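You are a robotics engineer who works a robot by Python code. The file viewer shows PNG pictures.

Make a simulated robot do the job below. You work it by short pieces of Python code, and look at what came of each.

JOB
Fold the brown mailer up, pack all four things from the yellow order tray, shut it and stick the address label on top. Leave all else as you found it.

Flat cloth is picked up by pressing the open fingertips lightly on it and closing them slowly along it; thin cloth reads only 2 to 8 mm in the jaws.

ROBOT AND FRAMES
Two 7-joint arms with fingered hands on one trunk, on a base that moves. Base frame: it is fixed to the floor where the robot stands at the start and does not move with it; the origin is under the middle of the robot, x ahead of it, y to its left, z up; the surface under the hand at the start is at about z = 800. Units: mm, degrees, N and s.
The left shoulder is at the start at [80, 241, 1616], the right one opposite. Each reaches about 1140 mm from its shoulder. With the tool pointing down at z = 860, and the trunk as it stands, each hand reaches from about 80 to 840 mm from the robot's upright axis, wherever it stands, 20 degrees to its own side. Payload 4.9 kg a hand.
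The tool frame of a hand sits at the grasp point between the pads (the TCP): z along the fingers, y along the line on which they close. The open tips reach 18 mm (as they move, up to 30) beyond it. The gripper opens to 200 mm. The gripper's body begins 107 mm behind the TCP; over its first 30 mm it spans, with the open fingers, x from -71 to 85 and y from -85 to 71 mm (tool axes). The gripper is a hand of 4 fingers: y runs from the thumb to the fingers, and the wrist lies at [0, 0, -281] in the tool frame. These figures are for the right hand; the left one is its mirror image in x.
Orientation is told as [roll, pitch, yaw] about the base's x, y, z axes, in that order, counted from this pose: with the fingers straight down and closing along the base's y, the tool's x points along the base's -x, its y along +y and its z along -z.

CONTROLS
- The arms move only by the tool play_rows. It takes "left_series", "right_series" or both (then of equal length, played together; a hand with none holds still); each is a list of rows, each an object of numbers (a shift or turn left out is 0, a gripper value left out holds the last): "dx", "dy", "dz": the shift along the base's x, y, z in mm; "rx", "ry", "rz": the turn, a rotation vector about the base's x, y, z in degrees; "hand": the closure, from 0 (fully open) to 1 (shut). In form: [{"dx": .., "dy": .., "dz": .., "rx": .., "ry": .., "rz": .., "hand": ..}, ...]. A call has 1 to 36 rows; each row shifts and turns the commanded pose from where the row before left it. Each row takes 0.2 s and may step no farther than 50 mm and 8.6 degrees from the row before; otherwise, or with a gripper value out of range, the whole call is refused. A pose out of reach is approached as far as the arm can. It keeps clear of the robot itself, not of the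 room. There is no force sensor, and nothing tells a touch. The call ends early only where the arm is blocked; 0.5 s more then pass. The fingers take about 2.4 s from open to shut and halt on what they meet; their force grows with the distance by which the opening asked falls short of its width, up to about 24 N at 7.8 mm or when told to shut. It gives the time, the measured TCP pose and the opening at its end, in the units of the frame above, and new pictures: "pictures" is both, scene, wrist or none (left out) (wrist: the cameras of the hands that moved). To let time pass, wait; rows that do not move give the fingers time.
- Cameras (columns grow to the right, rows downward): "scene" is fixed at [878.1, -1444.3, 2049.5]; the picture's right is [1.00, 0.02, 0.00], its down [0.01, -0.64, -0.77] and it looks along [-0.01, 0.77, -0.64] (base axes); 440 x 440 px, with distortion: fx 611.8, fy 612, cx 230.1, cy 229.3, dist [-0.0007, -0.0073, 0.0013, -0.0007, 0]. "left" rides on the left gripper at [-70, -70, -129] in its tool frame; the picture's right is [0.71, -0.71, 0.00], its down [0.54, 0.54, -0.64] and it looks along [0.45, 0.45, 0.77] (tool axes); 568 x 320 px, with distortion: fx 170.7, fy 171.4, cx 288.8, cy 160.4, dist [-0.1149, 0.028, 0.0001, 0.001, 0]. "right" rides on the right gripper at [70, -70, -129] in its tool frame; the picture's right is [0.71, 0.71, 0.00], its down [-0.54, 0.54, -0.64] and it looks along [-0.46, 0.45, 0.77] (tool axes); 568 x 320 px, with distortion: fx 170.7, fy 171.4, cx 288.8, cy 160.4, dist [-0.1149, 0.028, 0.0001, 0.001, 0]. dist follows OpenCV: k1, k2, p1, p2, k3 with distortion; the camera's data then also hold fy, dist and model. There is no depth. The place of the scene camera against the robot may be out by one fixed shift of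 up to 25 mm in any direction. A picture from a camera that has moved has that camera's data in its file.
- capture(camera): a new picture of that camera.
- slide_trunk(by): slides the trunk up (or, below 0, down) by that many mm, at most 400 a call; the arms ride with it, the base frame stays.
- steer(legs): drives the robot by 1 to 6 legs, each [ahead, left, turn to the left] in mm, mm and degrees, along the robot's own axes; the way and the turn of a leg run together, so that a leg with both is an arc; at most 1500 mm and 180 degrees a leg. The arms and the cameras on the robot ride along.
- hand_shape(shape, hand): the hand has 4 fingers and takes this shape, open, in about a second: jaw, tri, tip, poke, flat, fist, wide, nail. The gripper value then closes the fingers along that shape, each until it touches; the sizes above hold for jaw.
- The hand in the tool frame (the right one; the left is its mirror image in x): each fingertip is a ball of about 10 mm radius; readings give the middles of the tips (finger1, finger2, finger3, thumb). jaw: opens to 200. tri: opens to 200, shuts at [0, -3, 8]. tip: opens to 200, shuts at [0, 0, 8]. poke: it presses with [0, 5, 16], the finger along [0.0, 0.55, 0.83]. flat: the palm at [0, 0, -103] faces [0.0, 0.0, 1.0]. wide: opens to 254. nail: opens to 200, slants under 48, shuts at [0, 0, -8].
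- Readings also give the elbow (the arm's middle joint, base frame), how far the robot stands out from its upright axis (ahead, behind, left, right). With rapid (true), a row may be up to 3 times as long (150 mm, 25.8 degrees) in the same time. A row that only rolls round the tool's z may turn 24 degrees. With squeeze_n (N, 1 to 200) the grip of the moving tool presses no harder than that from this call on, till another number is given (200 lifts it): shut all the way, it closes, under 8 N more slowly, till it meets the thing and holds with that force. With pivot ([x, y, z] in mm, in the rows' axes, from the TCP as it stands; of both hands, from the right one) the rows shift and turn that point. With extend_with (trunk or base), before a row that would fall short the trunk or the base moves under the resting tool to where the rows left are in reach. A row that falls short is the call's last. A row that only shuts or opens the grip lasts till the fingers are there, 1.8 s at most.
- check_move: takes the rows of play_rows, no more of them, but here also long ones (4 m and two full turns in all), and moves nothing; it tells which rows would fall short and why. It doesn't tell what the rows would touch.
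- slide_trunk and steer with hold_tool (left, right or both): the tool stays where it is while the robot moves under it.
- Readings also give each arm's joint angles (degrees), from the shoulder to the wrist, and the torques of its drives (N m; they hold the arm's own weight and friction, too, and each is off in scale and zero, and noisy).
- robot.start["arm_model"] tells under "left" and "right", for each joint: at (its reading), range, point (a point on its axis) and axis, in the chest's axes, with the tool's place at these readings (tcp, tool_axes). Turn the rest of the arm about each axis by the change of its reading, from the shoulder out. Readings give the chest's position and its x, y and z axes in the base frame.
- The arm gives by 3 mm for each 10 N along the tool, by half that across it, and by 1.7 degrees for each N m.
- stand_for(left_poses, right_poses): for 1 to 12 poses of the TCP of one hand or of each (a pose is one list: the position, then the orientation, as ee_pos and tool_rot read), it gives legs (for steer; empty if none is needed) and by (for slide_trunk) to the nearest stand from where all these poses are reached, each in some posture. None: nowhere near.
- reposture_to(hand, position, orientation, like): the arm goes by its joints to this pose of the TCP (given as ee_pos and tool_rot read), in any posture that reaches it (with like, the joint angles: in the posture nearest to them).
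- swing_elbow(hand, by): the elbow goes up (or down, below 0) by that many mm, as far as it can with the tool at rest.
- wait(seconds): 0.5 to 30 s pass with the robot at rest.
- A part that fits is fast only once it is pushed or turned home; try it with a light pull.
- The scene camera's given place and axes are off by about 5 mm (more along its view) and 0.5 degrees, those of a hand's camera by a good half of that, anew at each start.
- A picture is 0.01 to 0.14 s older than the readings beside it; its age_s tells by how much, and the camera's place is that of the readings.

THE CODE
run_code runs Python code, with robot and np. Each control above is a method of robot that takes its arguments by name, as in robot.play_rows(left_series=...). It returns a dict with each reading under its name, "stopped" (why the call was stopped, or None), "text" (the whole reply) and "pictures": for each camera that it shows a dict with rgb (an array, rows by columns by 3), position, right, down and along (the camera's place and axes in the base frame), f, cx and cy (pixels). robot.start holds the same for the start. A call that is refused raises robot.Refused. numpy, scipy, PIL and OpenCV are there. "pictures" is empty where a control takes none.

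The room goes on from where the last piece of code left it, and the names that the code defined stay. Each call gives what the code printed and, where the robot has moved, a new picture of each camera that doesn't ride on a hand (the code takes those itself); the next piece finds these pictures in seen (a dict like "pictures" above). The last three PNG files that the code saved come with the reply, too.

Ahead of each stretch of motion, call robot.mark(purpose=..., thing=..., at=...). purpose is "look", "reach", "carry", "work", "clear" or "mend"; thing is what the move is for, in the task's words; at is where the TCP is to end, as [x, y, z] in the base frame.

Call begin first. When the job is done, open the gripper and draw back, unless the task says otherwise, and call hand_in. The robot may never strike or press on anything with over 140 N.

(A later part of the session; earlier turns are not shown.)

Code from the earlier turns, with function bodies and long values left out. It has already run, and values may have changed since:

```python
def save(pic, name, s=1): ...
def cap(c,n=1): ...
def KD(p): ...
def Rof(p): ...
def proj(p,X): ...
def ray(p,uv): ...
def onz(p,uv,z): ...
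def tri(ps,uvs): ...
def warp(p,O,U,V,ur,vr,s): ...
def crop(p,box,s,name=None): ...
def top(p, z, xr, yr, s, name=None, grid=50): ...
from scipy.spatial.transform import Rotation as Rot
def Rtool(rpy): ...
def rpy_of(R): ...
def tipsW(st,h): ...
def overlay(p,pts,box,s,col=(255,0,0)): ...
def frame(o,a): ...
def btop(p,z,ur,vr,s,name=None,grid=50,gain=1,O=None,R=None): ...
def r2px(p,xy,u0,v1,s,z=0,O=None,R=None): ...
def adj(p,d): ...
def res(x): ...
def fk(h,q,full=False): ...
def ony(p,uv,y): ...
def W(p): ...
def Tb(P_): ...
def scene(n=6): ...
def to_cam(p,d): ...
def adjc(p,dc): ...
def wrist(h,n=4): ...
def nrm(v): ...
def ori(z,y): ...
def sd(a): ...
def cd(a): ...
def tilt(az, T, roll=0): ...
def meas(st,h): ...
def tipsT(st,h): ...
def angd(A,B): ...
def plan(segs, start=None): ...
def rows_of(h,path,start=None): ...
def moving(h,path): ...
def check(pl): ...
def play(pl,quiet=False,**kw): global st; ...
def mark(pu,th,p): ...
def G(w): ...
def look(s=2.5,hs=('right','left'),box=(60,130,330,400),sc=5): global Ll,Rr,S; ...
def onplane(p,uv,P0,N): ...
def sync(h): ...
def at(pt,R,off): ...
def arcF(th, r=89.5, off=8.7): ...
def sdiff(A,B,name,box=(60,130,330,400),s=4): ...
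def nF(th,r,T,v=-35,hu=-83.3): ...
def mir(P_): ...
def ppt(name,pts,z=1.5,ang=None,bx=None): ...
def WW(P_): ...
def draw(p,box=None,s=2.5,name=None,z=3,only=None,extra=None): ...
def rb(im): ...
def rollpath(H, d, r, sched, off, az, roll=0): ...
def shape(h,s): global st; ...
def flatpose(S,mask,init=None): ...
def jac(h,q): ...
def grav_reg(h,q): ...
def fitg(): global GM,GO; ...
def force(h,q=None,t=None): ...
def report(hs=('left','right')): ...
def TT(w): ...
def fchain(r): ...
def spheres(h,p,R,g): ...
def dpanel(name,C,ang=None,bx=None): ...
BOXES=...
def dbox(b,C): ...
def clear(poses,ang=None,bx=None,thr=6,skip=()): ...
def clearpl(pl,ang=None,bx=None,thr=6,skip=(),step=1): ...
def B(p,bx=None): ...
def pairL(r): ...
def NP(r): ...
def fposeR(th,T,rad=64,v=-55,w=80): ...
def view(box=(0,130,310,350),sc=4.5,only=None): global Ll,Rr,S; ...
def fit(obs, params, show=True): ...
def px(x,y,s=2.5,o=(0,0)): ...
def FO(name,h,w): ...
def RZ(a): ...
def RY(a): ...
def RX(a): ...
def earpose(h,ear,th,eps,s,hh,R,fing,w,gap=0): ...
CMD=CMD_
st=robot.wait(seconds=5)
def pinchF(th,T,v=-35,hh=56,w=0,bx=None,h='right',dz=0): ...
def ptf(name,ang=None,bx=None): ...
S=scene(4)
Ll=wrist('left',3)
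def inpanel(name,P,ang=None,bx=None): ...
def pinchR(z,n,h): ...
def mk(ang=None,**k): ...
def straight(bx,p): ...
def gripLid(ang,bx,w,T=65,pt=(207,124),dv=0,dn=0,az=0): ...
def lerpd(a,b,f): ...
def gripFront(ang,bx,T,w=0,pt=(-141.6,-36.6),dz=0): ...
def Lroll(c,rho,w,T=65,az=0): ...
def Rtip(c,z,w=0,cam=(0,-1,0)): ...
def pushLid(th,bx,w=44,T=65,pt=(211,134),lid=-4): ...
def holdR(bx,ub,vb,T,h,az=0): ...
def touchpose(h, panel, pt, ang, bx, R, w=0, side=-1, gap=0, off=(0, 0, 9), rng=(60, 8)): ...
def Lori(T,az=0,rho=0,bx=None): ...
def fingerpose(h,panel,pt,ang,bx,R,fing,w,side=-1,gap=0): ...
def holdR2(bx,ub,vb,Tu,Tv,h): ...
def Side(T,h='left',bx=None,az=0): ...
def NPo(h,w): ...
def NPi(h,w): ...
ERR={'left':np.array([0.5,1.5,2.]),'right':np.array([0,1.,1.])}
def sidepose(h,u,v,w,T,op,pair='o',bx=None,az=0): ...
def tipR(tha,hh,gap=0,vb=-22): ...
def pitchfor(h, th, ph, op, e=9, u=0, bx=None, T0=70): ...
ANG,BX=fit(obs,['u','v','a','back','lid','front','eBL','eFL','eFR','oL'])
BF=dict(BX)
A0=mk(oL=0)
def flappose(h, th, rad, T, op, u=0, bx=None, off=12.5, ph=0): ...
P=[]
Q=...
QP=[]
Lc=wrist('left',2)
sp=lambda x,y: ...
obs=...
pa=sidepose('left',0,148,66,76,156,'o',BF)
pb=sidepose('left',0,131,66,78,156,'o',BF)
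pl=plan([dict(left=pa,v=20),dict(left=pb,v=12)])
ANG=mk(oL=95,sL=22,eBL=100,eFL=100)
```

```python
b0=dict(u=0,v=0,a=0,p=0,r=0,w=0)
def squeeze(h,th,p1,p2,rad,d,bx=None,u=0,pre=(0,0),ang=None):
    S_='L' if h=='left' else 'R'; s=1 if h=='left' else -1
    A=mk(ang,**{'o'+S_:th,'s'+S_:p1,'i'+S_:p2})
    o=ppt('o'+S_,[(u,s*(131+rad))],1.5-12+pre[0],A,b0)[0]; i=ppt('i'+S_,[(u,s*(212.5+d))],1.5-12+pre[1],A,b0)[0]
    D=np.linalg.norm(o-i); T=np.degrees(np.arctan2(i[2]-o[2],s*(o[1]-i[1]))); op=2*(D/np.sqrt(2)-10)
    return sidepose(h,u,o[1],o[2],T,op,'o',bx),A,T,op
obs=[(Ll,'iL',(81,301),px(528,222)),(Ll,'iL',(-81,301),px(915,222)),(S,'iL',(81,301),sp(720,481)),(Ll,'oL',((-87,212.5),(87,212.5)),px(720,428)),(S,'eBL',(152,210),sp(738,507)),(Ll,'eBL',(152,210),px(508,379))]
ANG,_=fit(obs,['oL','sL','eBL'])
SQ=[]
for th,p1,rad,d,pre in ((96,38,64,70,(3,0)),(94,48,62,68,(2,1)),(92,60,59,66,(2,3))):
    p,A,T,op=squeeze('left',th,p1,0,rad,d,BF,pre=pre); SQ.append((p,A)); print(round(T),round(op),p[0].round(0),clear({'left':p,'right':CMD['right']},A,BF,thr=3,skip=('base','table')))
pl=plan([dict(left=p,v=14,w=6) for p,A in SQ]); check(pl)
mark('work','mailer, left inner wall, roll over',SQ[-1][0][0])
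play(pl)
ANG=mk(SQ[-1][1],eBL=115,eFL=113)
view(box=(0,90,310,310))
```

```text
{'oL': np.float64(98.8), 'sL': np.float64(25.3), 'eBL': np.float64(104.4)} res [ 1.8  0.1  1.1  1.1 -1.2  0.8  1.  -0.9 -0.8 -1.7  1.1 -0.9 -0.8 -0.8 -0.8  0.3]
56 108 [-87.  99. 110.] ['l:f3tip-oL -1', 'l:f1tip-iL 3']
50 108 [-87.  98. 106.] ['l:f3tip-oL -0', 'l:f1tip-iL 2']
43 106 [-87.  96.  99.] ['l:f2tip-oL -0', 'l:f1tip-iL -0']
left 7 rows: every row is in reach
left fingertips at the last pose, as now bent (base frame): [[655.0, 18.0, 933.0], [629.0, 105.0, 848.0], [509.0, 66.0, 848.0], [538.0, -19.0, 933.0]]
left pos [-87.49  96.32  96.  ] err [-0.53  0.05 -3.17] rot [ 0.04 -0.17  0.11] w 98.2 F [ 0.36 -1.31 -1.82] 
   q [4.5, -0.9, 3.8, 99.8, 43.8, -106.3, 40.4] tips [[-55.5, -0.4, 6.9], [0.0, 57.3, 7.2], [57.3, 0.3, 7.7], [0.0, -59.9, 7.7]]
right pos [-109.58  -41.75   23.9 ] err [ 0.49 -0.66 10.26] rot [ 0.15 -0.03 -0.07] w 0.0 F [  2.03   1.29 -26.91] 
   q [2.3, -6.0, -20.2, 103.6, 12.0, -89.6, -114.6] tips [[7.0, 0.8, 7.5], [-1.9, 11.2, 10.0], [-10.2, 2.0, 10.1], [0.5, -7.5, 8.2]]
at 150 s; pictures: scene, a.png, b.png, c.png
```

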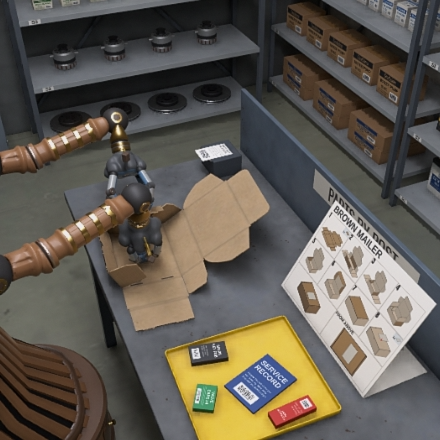

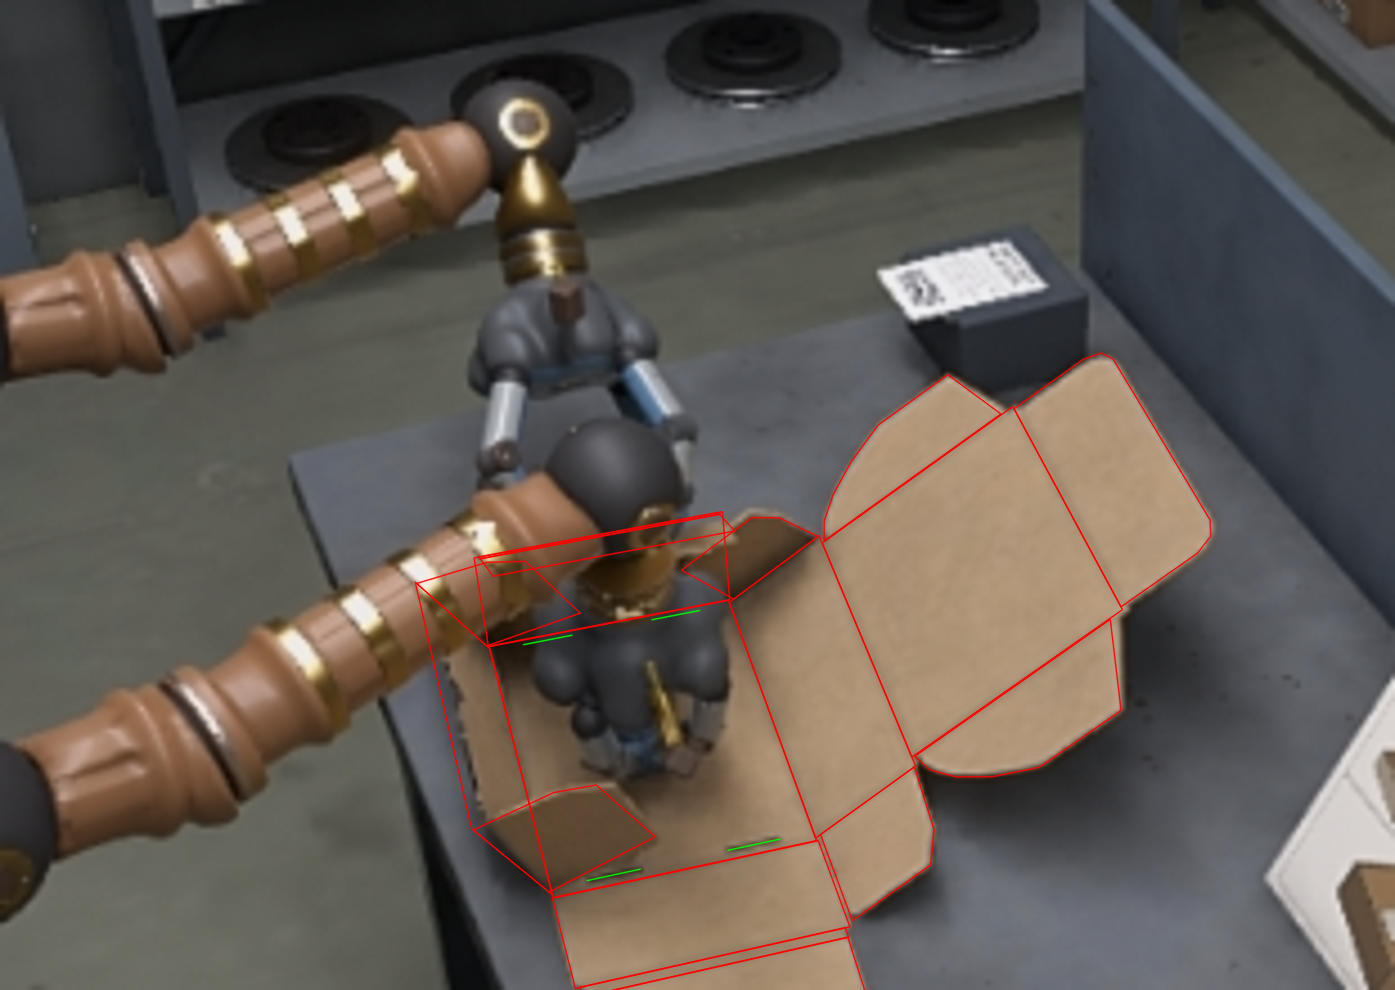

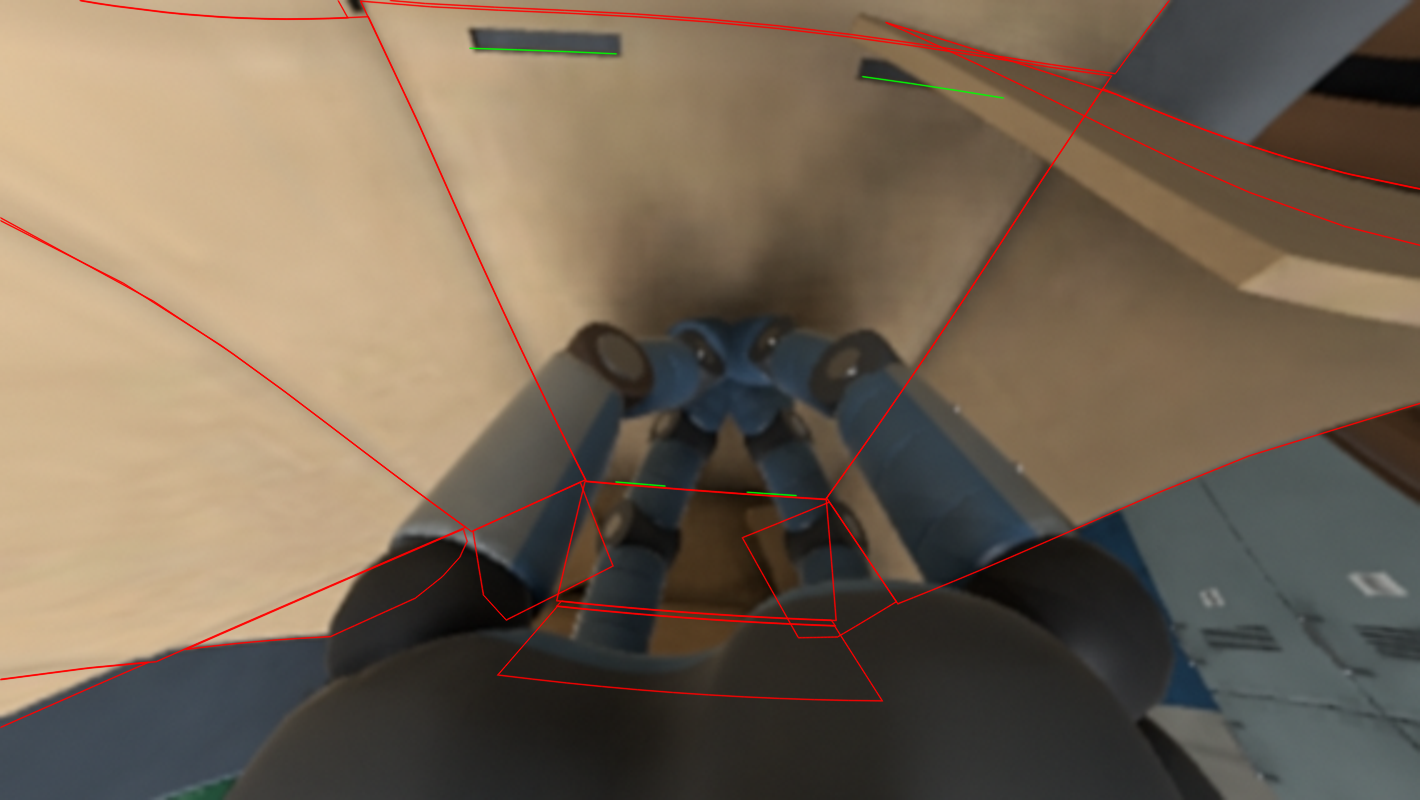

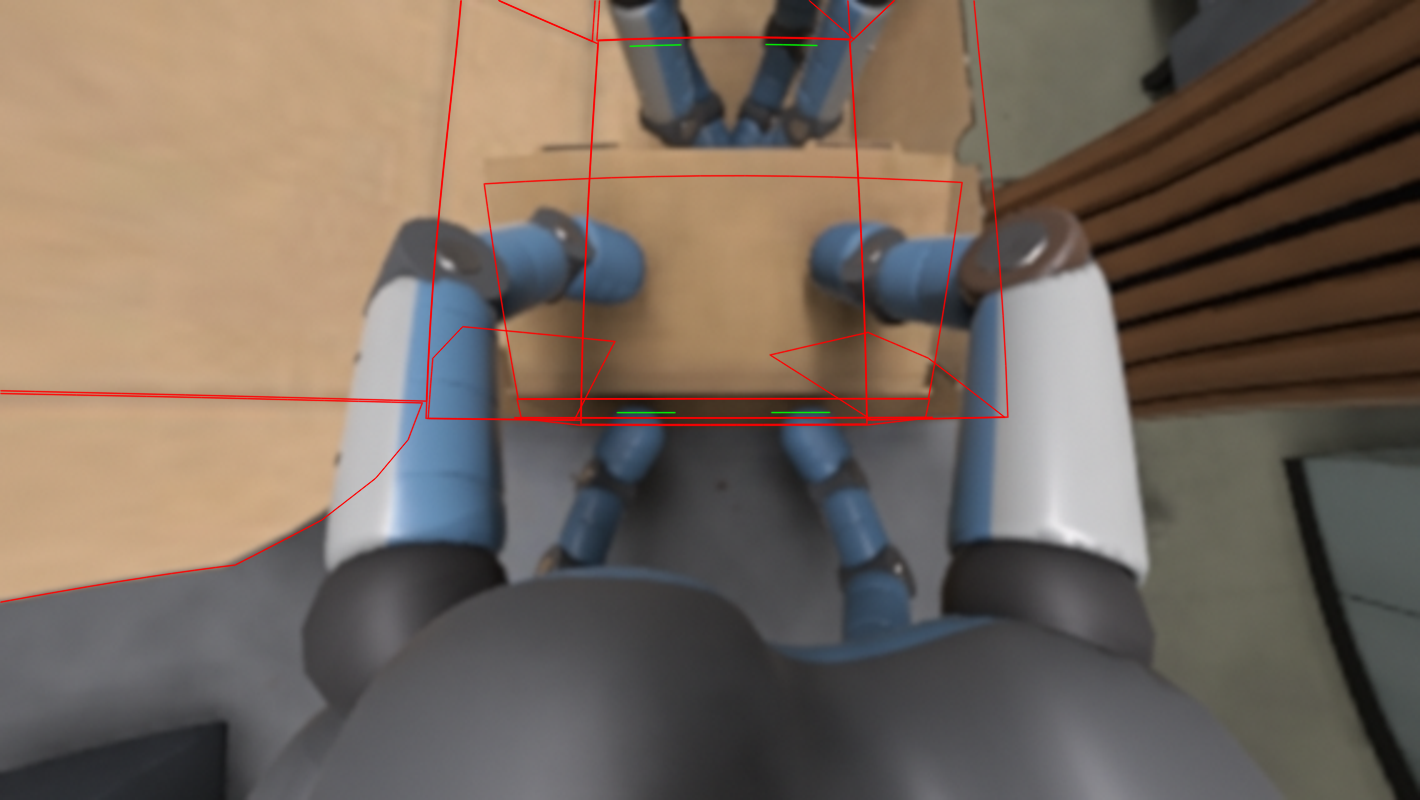

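```python
obs=[(Ll,'iL',(81,301),px(485,158)),(Ll,'iL',(-81,301),px(953,153)),(Ll,'oL',((-87,212.5),(87,212.5)),px(720,400)),(S,'front',(-168.5,-128),sp(487,822)),(S,'eBL',(152,210),sp(748,510)),(S,'iL',(81,301),sp(735,540))]
ANG,_=fit(obs,['oL','sL','eBL','front'])
ANG['eFL']=103
def pushLidR(th,bx,w=50,T=65,pt=(262,-166),lid=-1,gap=0,dv=0,ang=None):
    A=mk(ang,back=th,lid=lid)
    Rl,_=ptf('lid',A,bx); z=RZ(bx['a'])@np.array([0,sd(T),-cd(T)]); R0=pinchR(z,Rl[:,2],'right')
    c=ppt('lid',[(pt[0],pt[1]-dv)],-11-gap,A,bx)[0]+ERR['right']
    p=at(c,R0,NPo('right',w))
    cands=[R0@RZ(k*90) for k in range(4)]; R=max(cands,key=lambda R:(R@np.array([1,-1,0.]))@(-Rl[:,0]))
    return (p,R,G(w)),A
g1,A=pushLidR(33,BF,gap=7,dv=62); g2,_=pushLidR(33,BF,gap=5)
print(g1[0],g2[0],angd(g1[1],CMD['right'][1]))
def slerp(Ra,Rb,f): return Rot.from_rotvec(Rot.from_matrix(Rb@Ra.T).as_rotvec()*f).as_matrix()@Ra
R0_=CMD['right'][1]
w1=(np.array([-108,-55,70.]),R0_,1.0); w2=(np.array([-75,-110,135.]),slerp(R0_,g1[1],0.3),1.0); w3=(np.array([15,-255,140.]),slerp(R0_,g1[1],0.8),G(40))
pl=plan([dict(right=w1,v=30),dict(right=w2,v=45),dict(right=w3,v=45),dict(right=g1,v=35),dict(right=g2,v=25)])
BOXES['sign']=([220,-700,0],[420,-305,330]); BOXES['tray']=([-180,-735,0],[170,-400,35])
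clearpl(pl,thr=5,skip=('base','oL','iL','sL'))
sw=[dict(right=pushLidR(th,BF)[0],w=8.5) for th in (41,49,57,65,73,81,89,95)]
for th in (41,65,95): p,A=pushLidR(th,BF); print(th,p[0].round(0),clear({'right':p,'left':CMD['left']},A,BF,thr=5))
pl2=plan(sw,start={h:pl[h][-1] for h in pl}); check({h:pl[h]+pl2[h] for h in pl})
```

```text
{'oL': np.float64(98.3), 'sL': np.float64(54.2), 'eBL': np.float64(111.0), 'front': np.float64(66.5)} res [ 0.8  0.7 -0.1  1.6  0.6 -1.4 -2.   0.8  0.1  0.2 -0.   0.1  0.1 -0.1 -0.3 -0.3]
[ 102.68 -267.25  102.28] [ 108.78 -205.55  103.98] 76.60406737616657
14 ['r:f3tip-dR 5']
15 ['r:f3tip-dR 4']
41 [  90. -204.  127.] ['r:f3tip-dR -0']
65 [  30. -201.  168.] ['r:thtip-dR 0']
95 [ -61. -195.  181.] ['r:f3tip-dR 1', 'l:f10-lid -4', 'l:body-dL 1']
right 24 rows: every row is in reach
right fingertips at the last pose, as now bent (base frame): [[719.0, -203.0, 973.0], [716.0, -196.0, 985.0], [727.0, -193.0, 985.0], [730.0, -200.0, 973.0]]
at 150 s; pictures: scene
```

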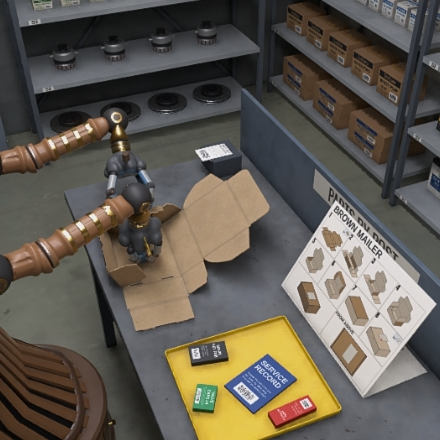

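```python
tp=tipsT(st,'left')
ui=inpanel('iL',(tp[0]+tp[3])/2); uo=inpanel('oL',(tp[1]+tp[2])/2); print(ui.round(1),uo.round(1))
def toB(P,bx=None):
    bx=bx or BX; return RZ(-bx['a'])@(np.asarray(P,float)-[bx['u'],bx['v'],0])
ci=toB((tp[0]+tp[3])/2); co=toB((tp[1]+tp[2])/2); print(ci.round(1),co.round(1))
for th,ph in ((98.3,54.2),(90,68),(90,72),(90,78)):
    A=mk(oL=th,sL=ph); print(th,ph,ppt('iL',[ui[:2]],ui[2],A,b0)[0].round(1),ppt('oL',[(0,190)],-10.5,A,b0)[0].round(1))
```

```text
[ -1.9 265.3 -12.3] [ -0.1 190.6 -14.3]
[ -1.9  78.7 118.7] [ -0.1 138.   62.7]
98.3 54.2 [ -1.9  78.7 118.7] [  0.  134.4  61.6]
90 68 [ -1.9  87.2 115.5] [  0.  143.   60.5]
90 72 [ -1.9  85.  112.4] [  0.  143.   60.5]
90 78 [ -1.9  82.2 107.4] [  0.  143.   60.5]
at 150 s; pictures: none, as the robot has not moved
```

```python
Lh=(CMD['left'][0]+RZ(BF['a'])@np.array([0,6.5,-4.]),CMD['left'][1],CMD['left'][2])
mark('work','mailer, left outer wall, back to upright',Lh[0])
play(plan([dict(left=Lh,n=2)]))
mark('reach','mailer lid, to pull the back wall upright',g1[0])
play(plan([dict(right=w1,v=30),dict(right=w2,v=45),dict(right=w3,v=45),dict(right=g1,v=35)]))
ANG=mk(oL=90,sL=70)
view(box=(0,90,310,310))
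```

```text
left pos [-86.69 101.23  93.2 ] err [-0.48 -1.49 -1.97] rot [-0.09 -0.18 -0.04] w 107.3 F [-0.47  0.51 -2.2 ] 
   q [4.9, -0.7, 4.2, 99.1, 43.8, -106.4, 39.4] tips [[-68.2, -0.5, 9.0], [0.3, 61.9, 7.5], [62.7, 0.4, 7.7], [0.2, -63.4, 9.6]]
right pos [-109.58  -41.75   23.9 ] err [ 0.49 -0.66 10.26] rot [ 0.15 -0.03 -0.07] w 0.0 F [  1.96   0.79 -25.27] 
   q [2.3, -6.0, -20.2, 103.6, 12.0, -89.6, -114.6] tips [[7.0, 0.8, 7.5], [-1.9, 11.2, 10.0], [-10.2, 2.0, 10.1], [0.5, -7.5, 8.2]]
left pos [-87.05 101.17  92.8 ] err [-0.84 -1.55 -2.37] rot [ 0.11 -0.23  0.26] w 105.6 F [-0.02 -0.83 -1.83] 
   q [4.9, -1.0, 4.2, 99.6, 43.7, -106.5, 39.5] tips [[-62.6, -0.5, 8.1], [0.3, 61.9, 7.5], [62.7, 0.4, 7.7], [0.2, -63.4, 9.6]]
right pos [ 102.22 -269.11  103.5 ] err [-0.46 -1.85  1.22] rot [0.52 0.28 0.14] w 51.0 F [-0.23  0.67  0.35] 
   q [22.9, 28.4, 2.1, 49.1, 60.4, -100.9, -98.9] tips [[33.8, 0.5, 8.2], [-0.3, 33.6, 8.1], [-34.9, 0.1, 8.2], [-0.4, -35.0, 7.8]]
at 154 s; pictures: scene, a.png, b.png, c.png
```

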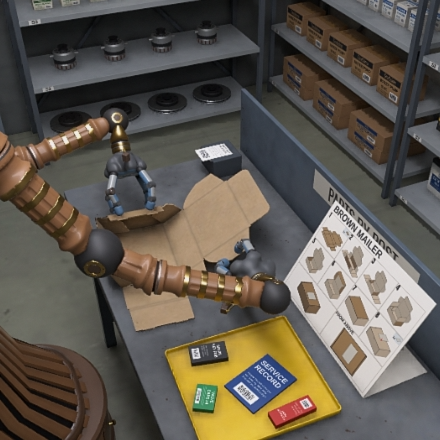

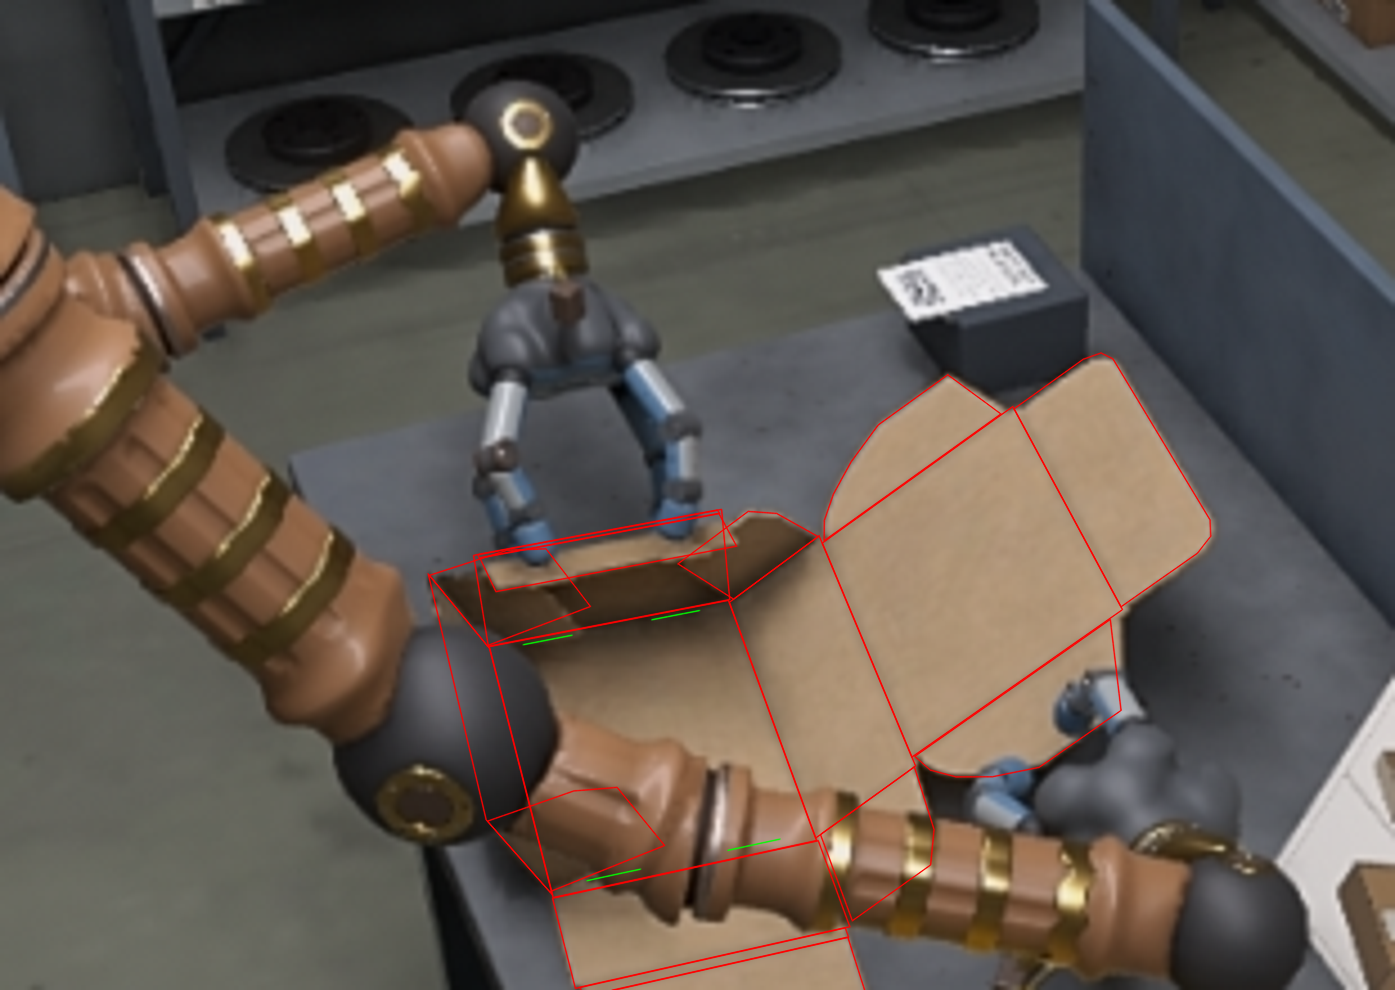

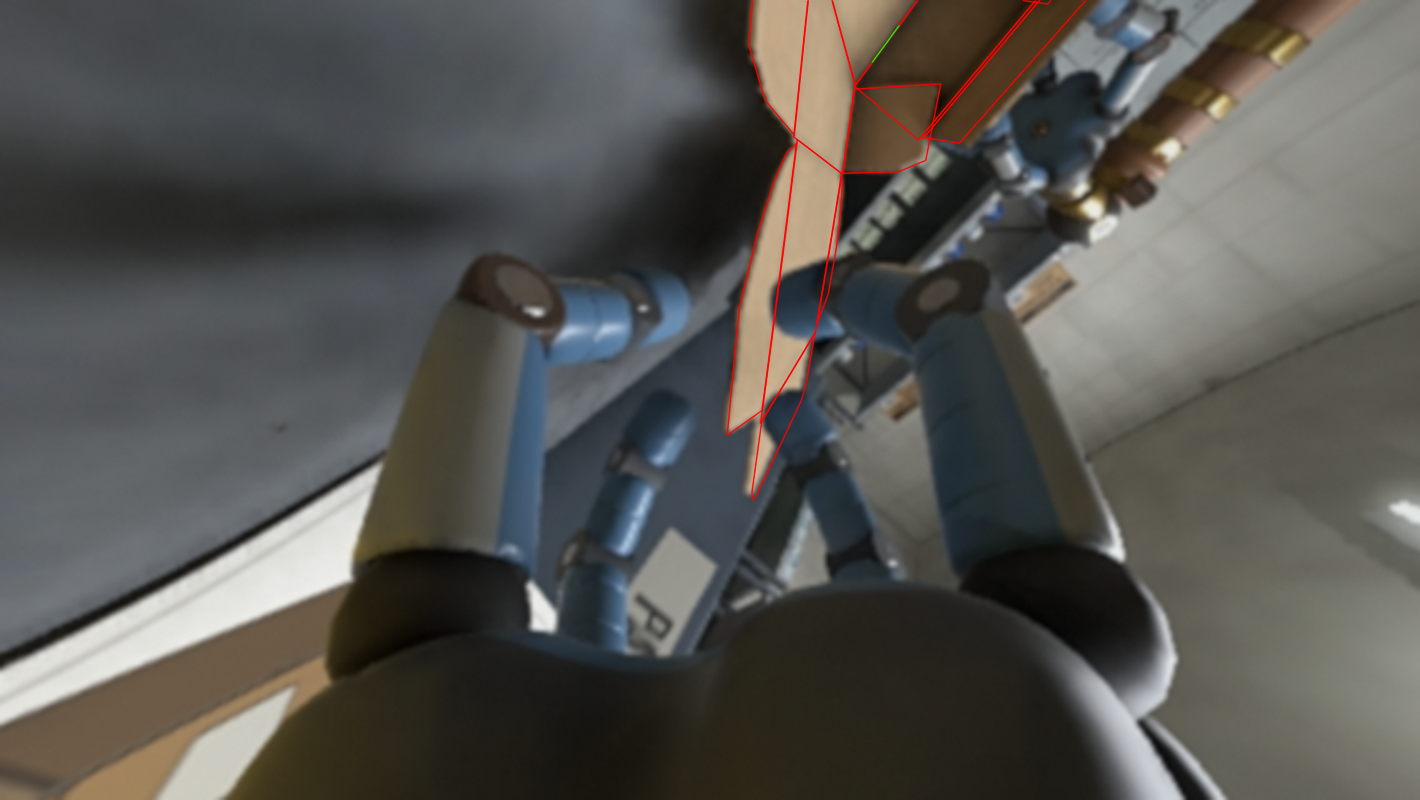

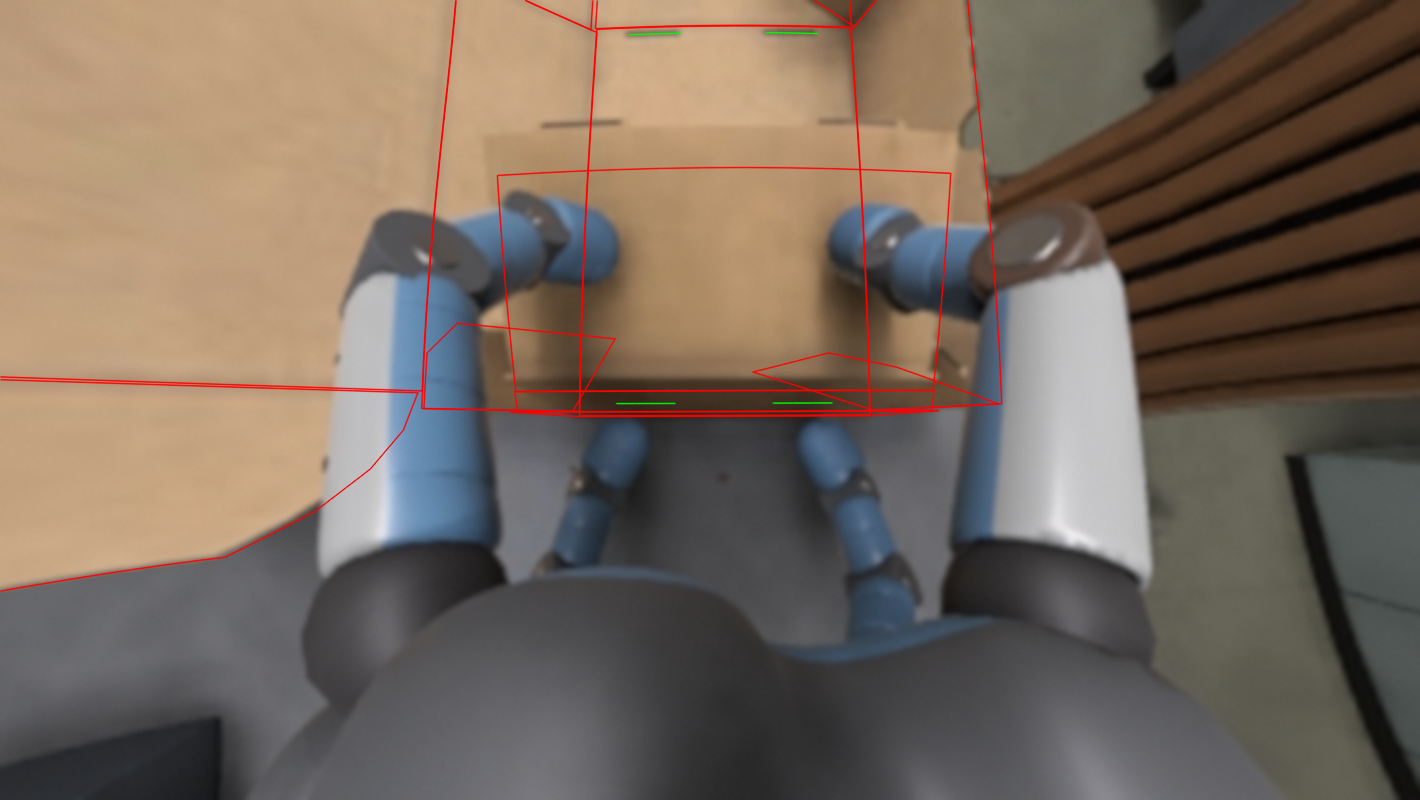

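```python
Lh=(CMD['left'][0]+RZ(BF['a'])@np.array([0,4,-2.5]),CMD['left'][1],CMD['left'][2])
sw=[dict(right=g2,left=Lh,v=25)]+[dict(right=pushLidR(th,BF)[0],w=6,v=18) for th in (37,42,47,52,58)]
mark('work','mailer back wall, pull upright by the lid',sw[-1]['right'][0])
play(plan(sw))
ANG=mk(oL=93,sL=62,back=58,front=72,eFL=97)
view(box=(0,90,310,310))
```

```text
left pos [-85.18 104.82  90.3 ] err [ 0.57 -1.87 -2.37] rot [ 0.04 -0.3   0.26] w 105.2 F [-0.57 -0.29 -2.99] 
   q [5.1, -0.8, 4.5, 99.0, 43.7, -106.6, 38.9] tips [[-63.1, -0.3, 8.5], [0.3, 61.9, 7.5], [62.7, 0.4, 7.7], [0.2, -63.4, 9.6]]
right pos [  48.8  -202.56  158.8 ] err [-0.09 -0.65 -0.03] rot [0.12 0.43 0.16] w 51.0 F [-0.69 -0.04  0.77] 
   q [19.1, 14.7, 1.2, 77.5, 64.6, -103.9, -108.2] tips [[33.8, 0.5, 8.2], [-0.3, 33.6, 8.1], [-34.9, 0.1, 8.2], [-0.4, -35.0, 7.8]]
at 157 s; pictures: scene, a.png, b.png, c.png
```

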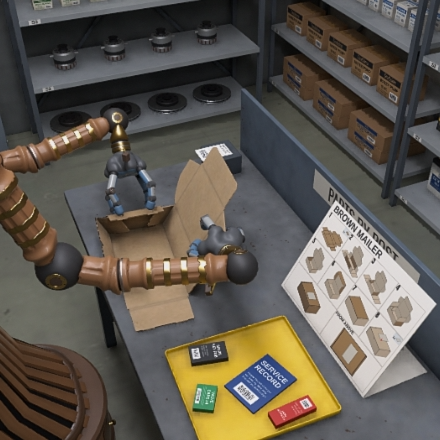

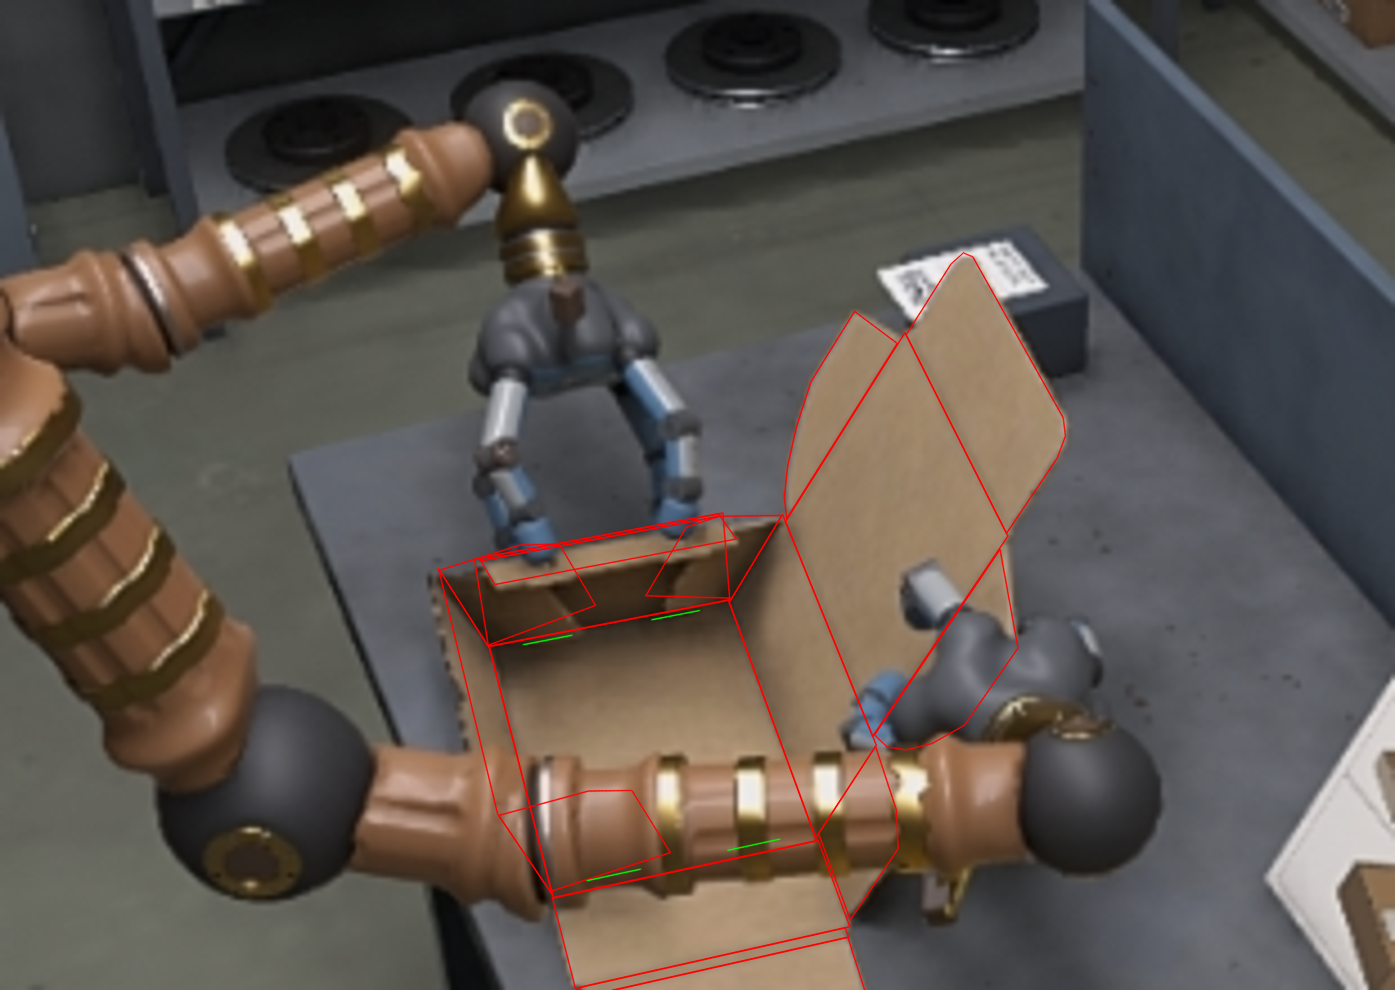

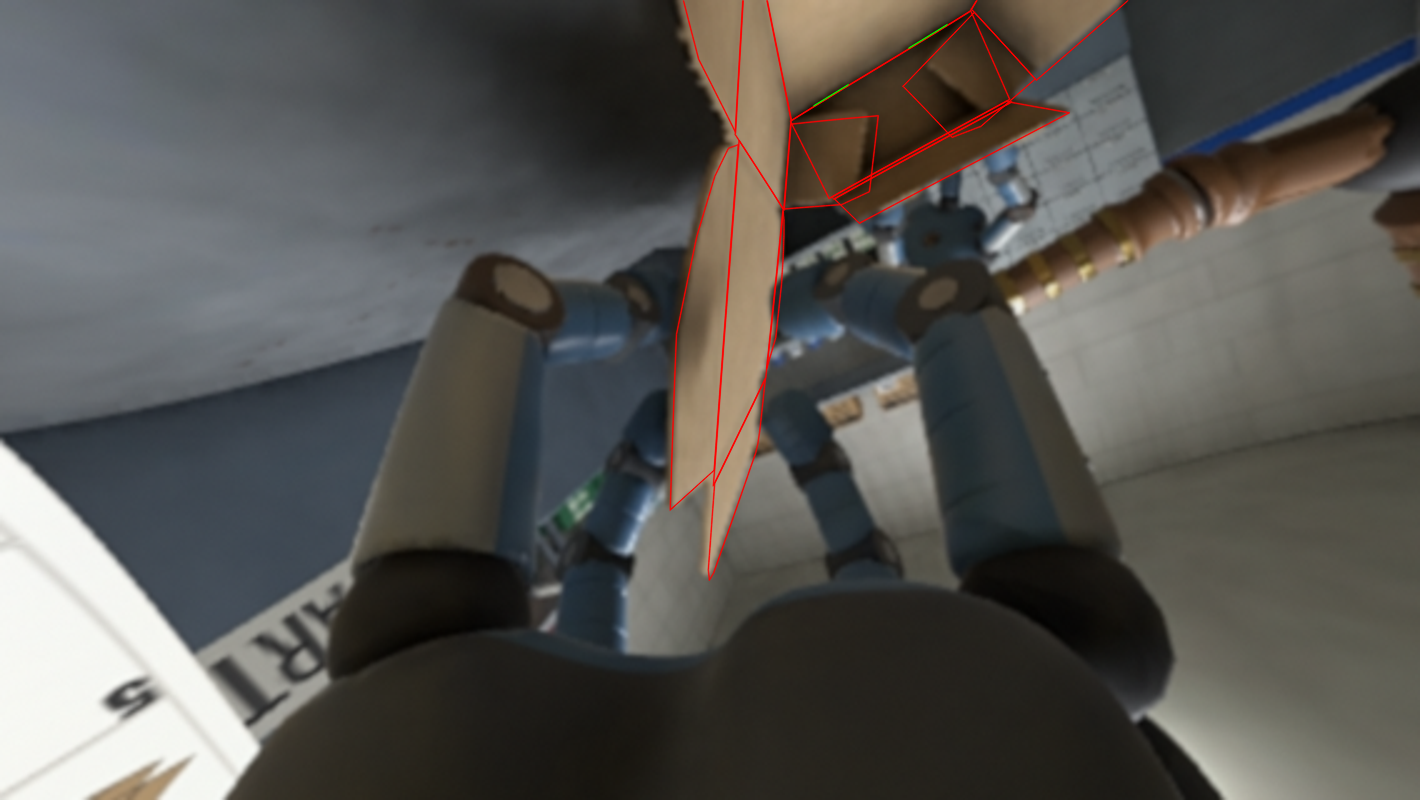

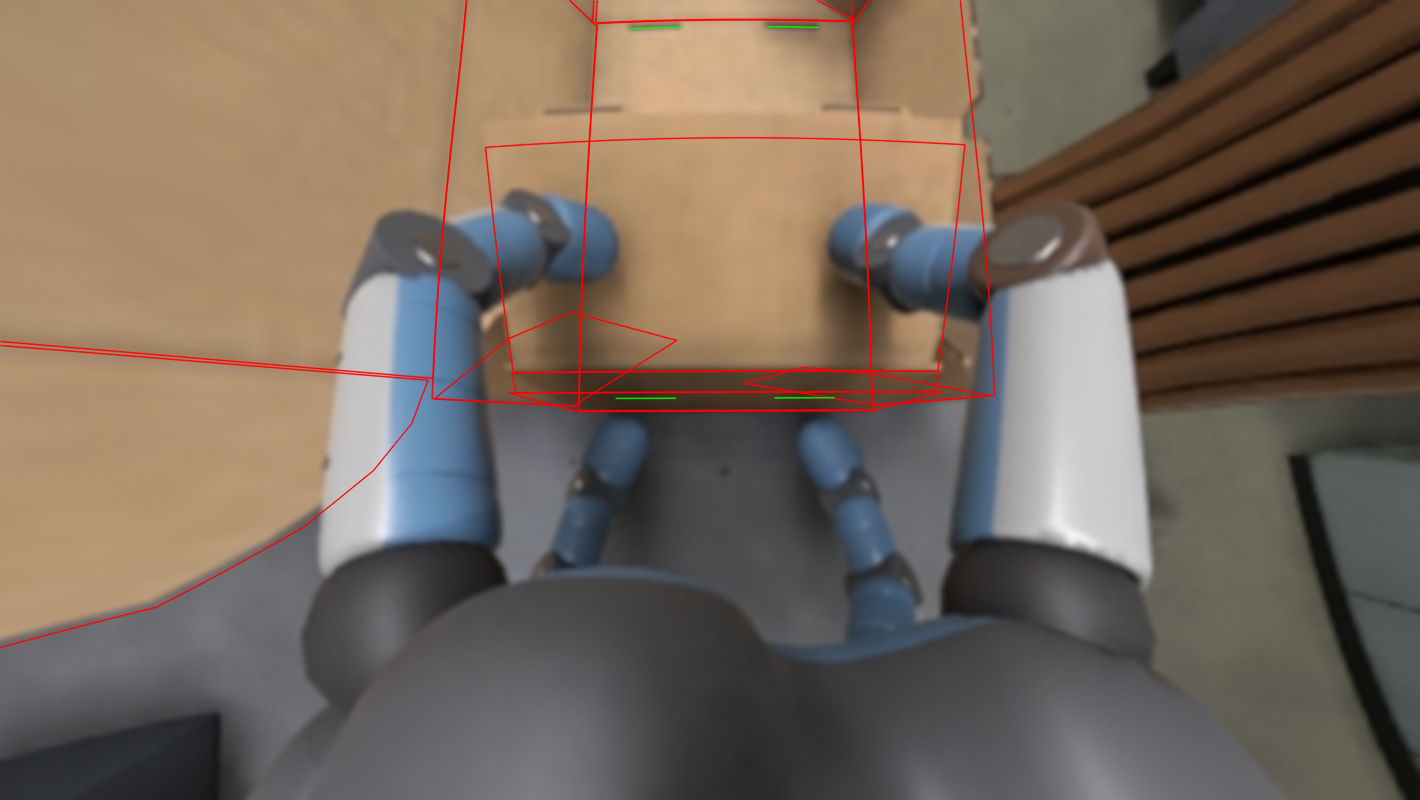

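```python
Lh=(CMD['left'][0]+RZ(BF['a'])@np.array([-3,4,-3.]),CMD['left'][1],CMD['left'][2])
sw=[dict(right=pushLidR(65,BF)[0],left=Lh,w=7.5,v=25)]+[dict(right=pushLidR(th,BF)[0],w=7.5,v=25) for th in (72,79,85,89)]
mark('work','mailer back wall, pull upright by the lid',sw[-1]['right'][0])
play(plan(sw))
ANG=mk(oL=92,sL=66,back=89,front=68,eFL=118,eBL=92)
view(box=(0,90,310,310))
```

```text
left pos [-89.54 109.98  87.4 ] err [-1.27 -1.03 -2.27] rot [-0.14  0.27 -0.03] w 107.3 F [ 1.06 -0.9  -2.5 ] 
   q [5.4, -0.7, 4.8, 98.5, 43.5, -107.1, 38.2] tips [[-63.4, -0.5, 8.6], [0.3, 61.9, 7.5], [62.7, 0.4, 7.7], [-0.7, -63.3, 7.9]]
right pos [ -42.92 -196.18  182.9 ] err [-0.52  0.14  0.82] rot [0.07 0.36 0.06] w 50.6 F [-0.77  1.48  0.15] 
   q [21.6, 3.3, 1.6, 95.3, 66.4, -109.0, -132.3] tips [[33.8, 0.5, 8.2], [-0.3, 33.6, 8.1], [-34.4, 0.3, 9.2], [-0.4, -35.0, 7.8]]
at 159 s; pictures: scene, a.png, b.png, c.png
```

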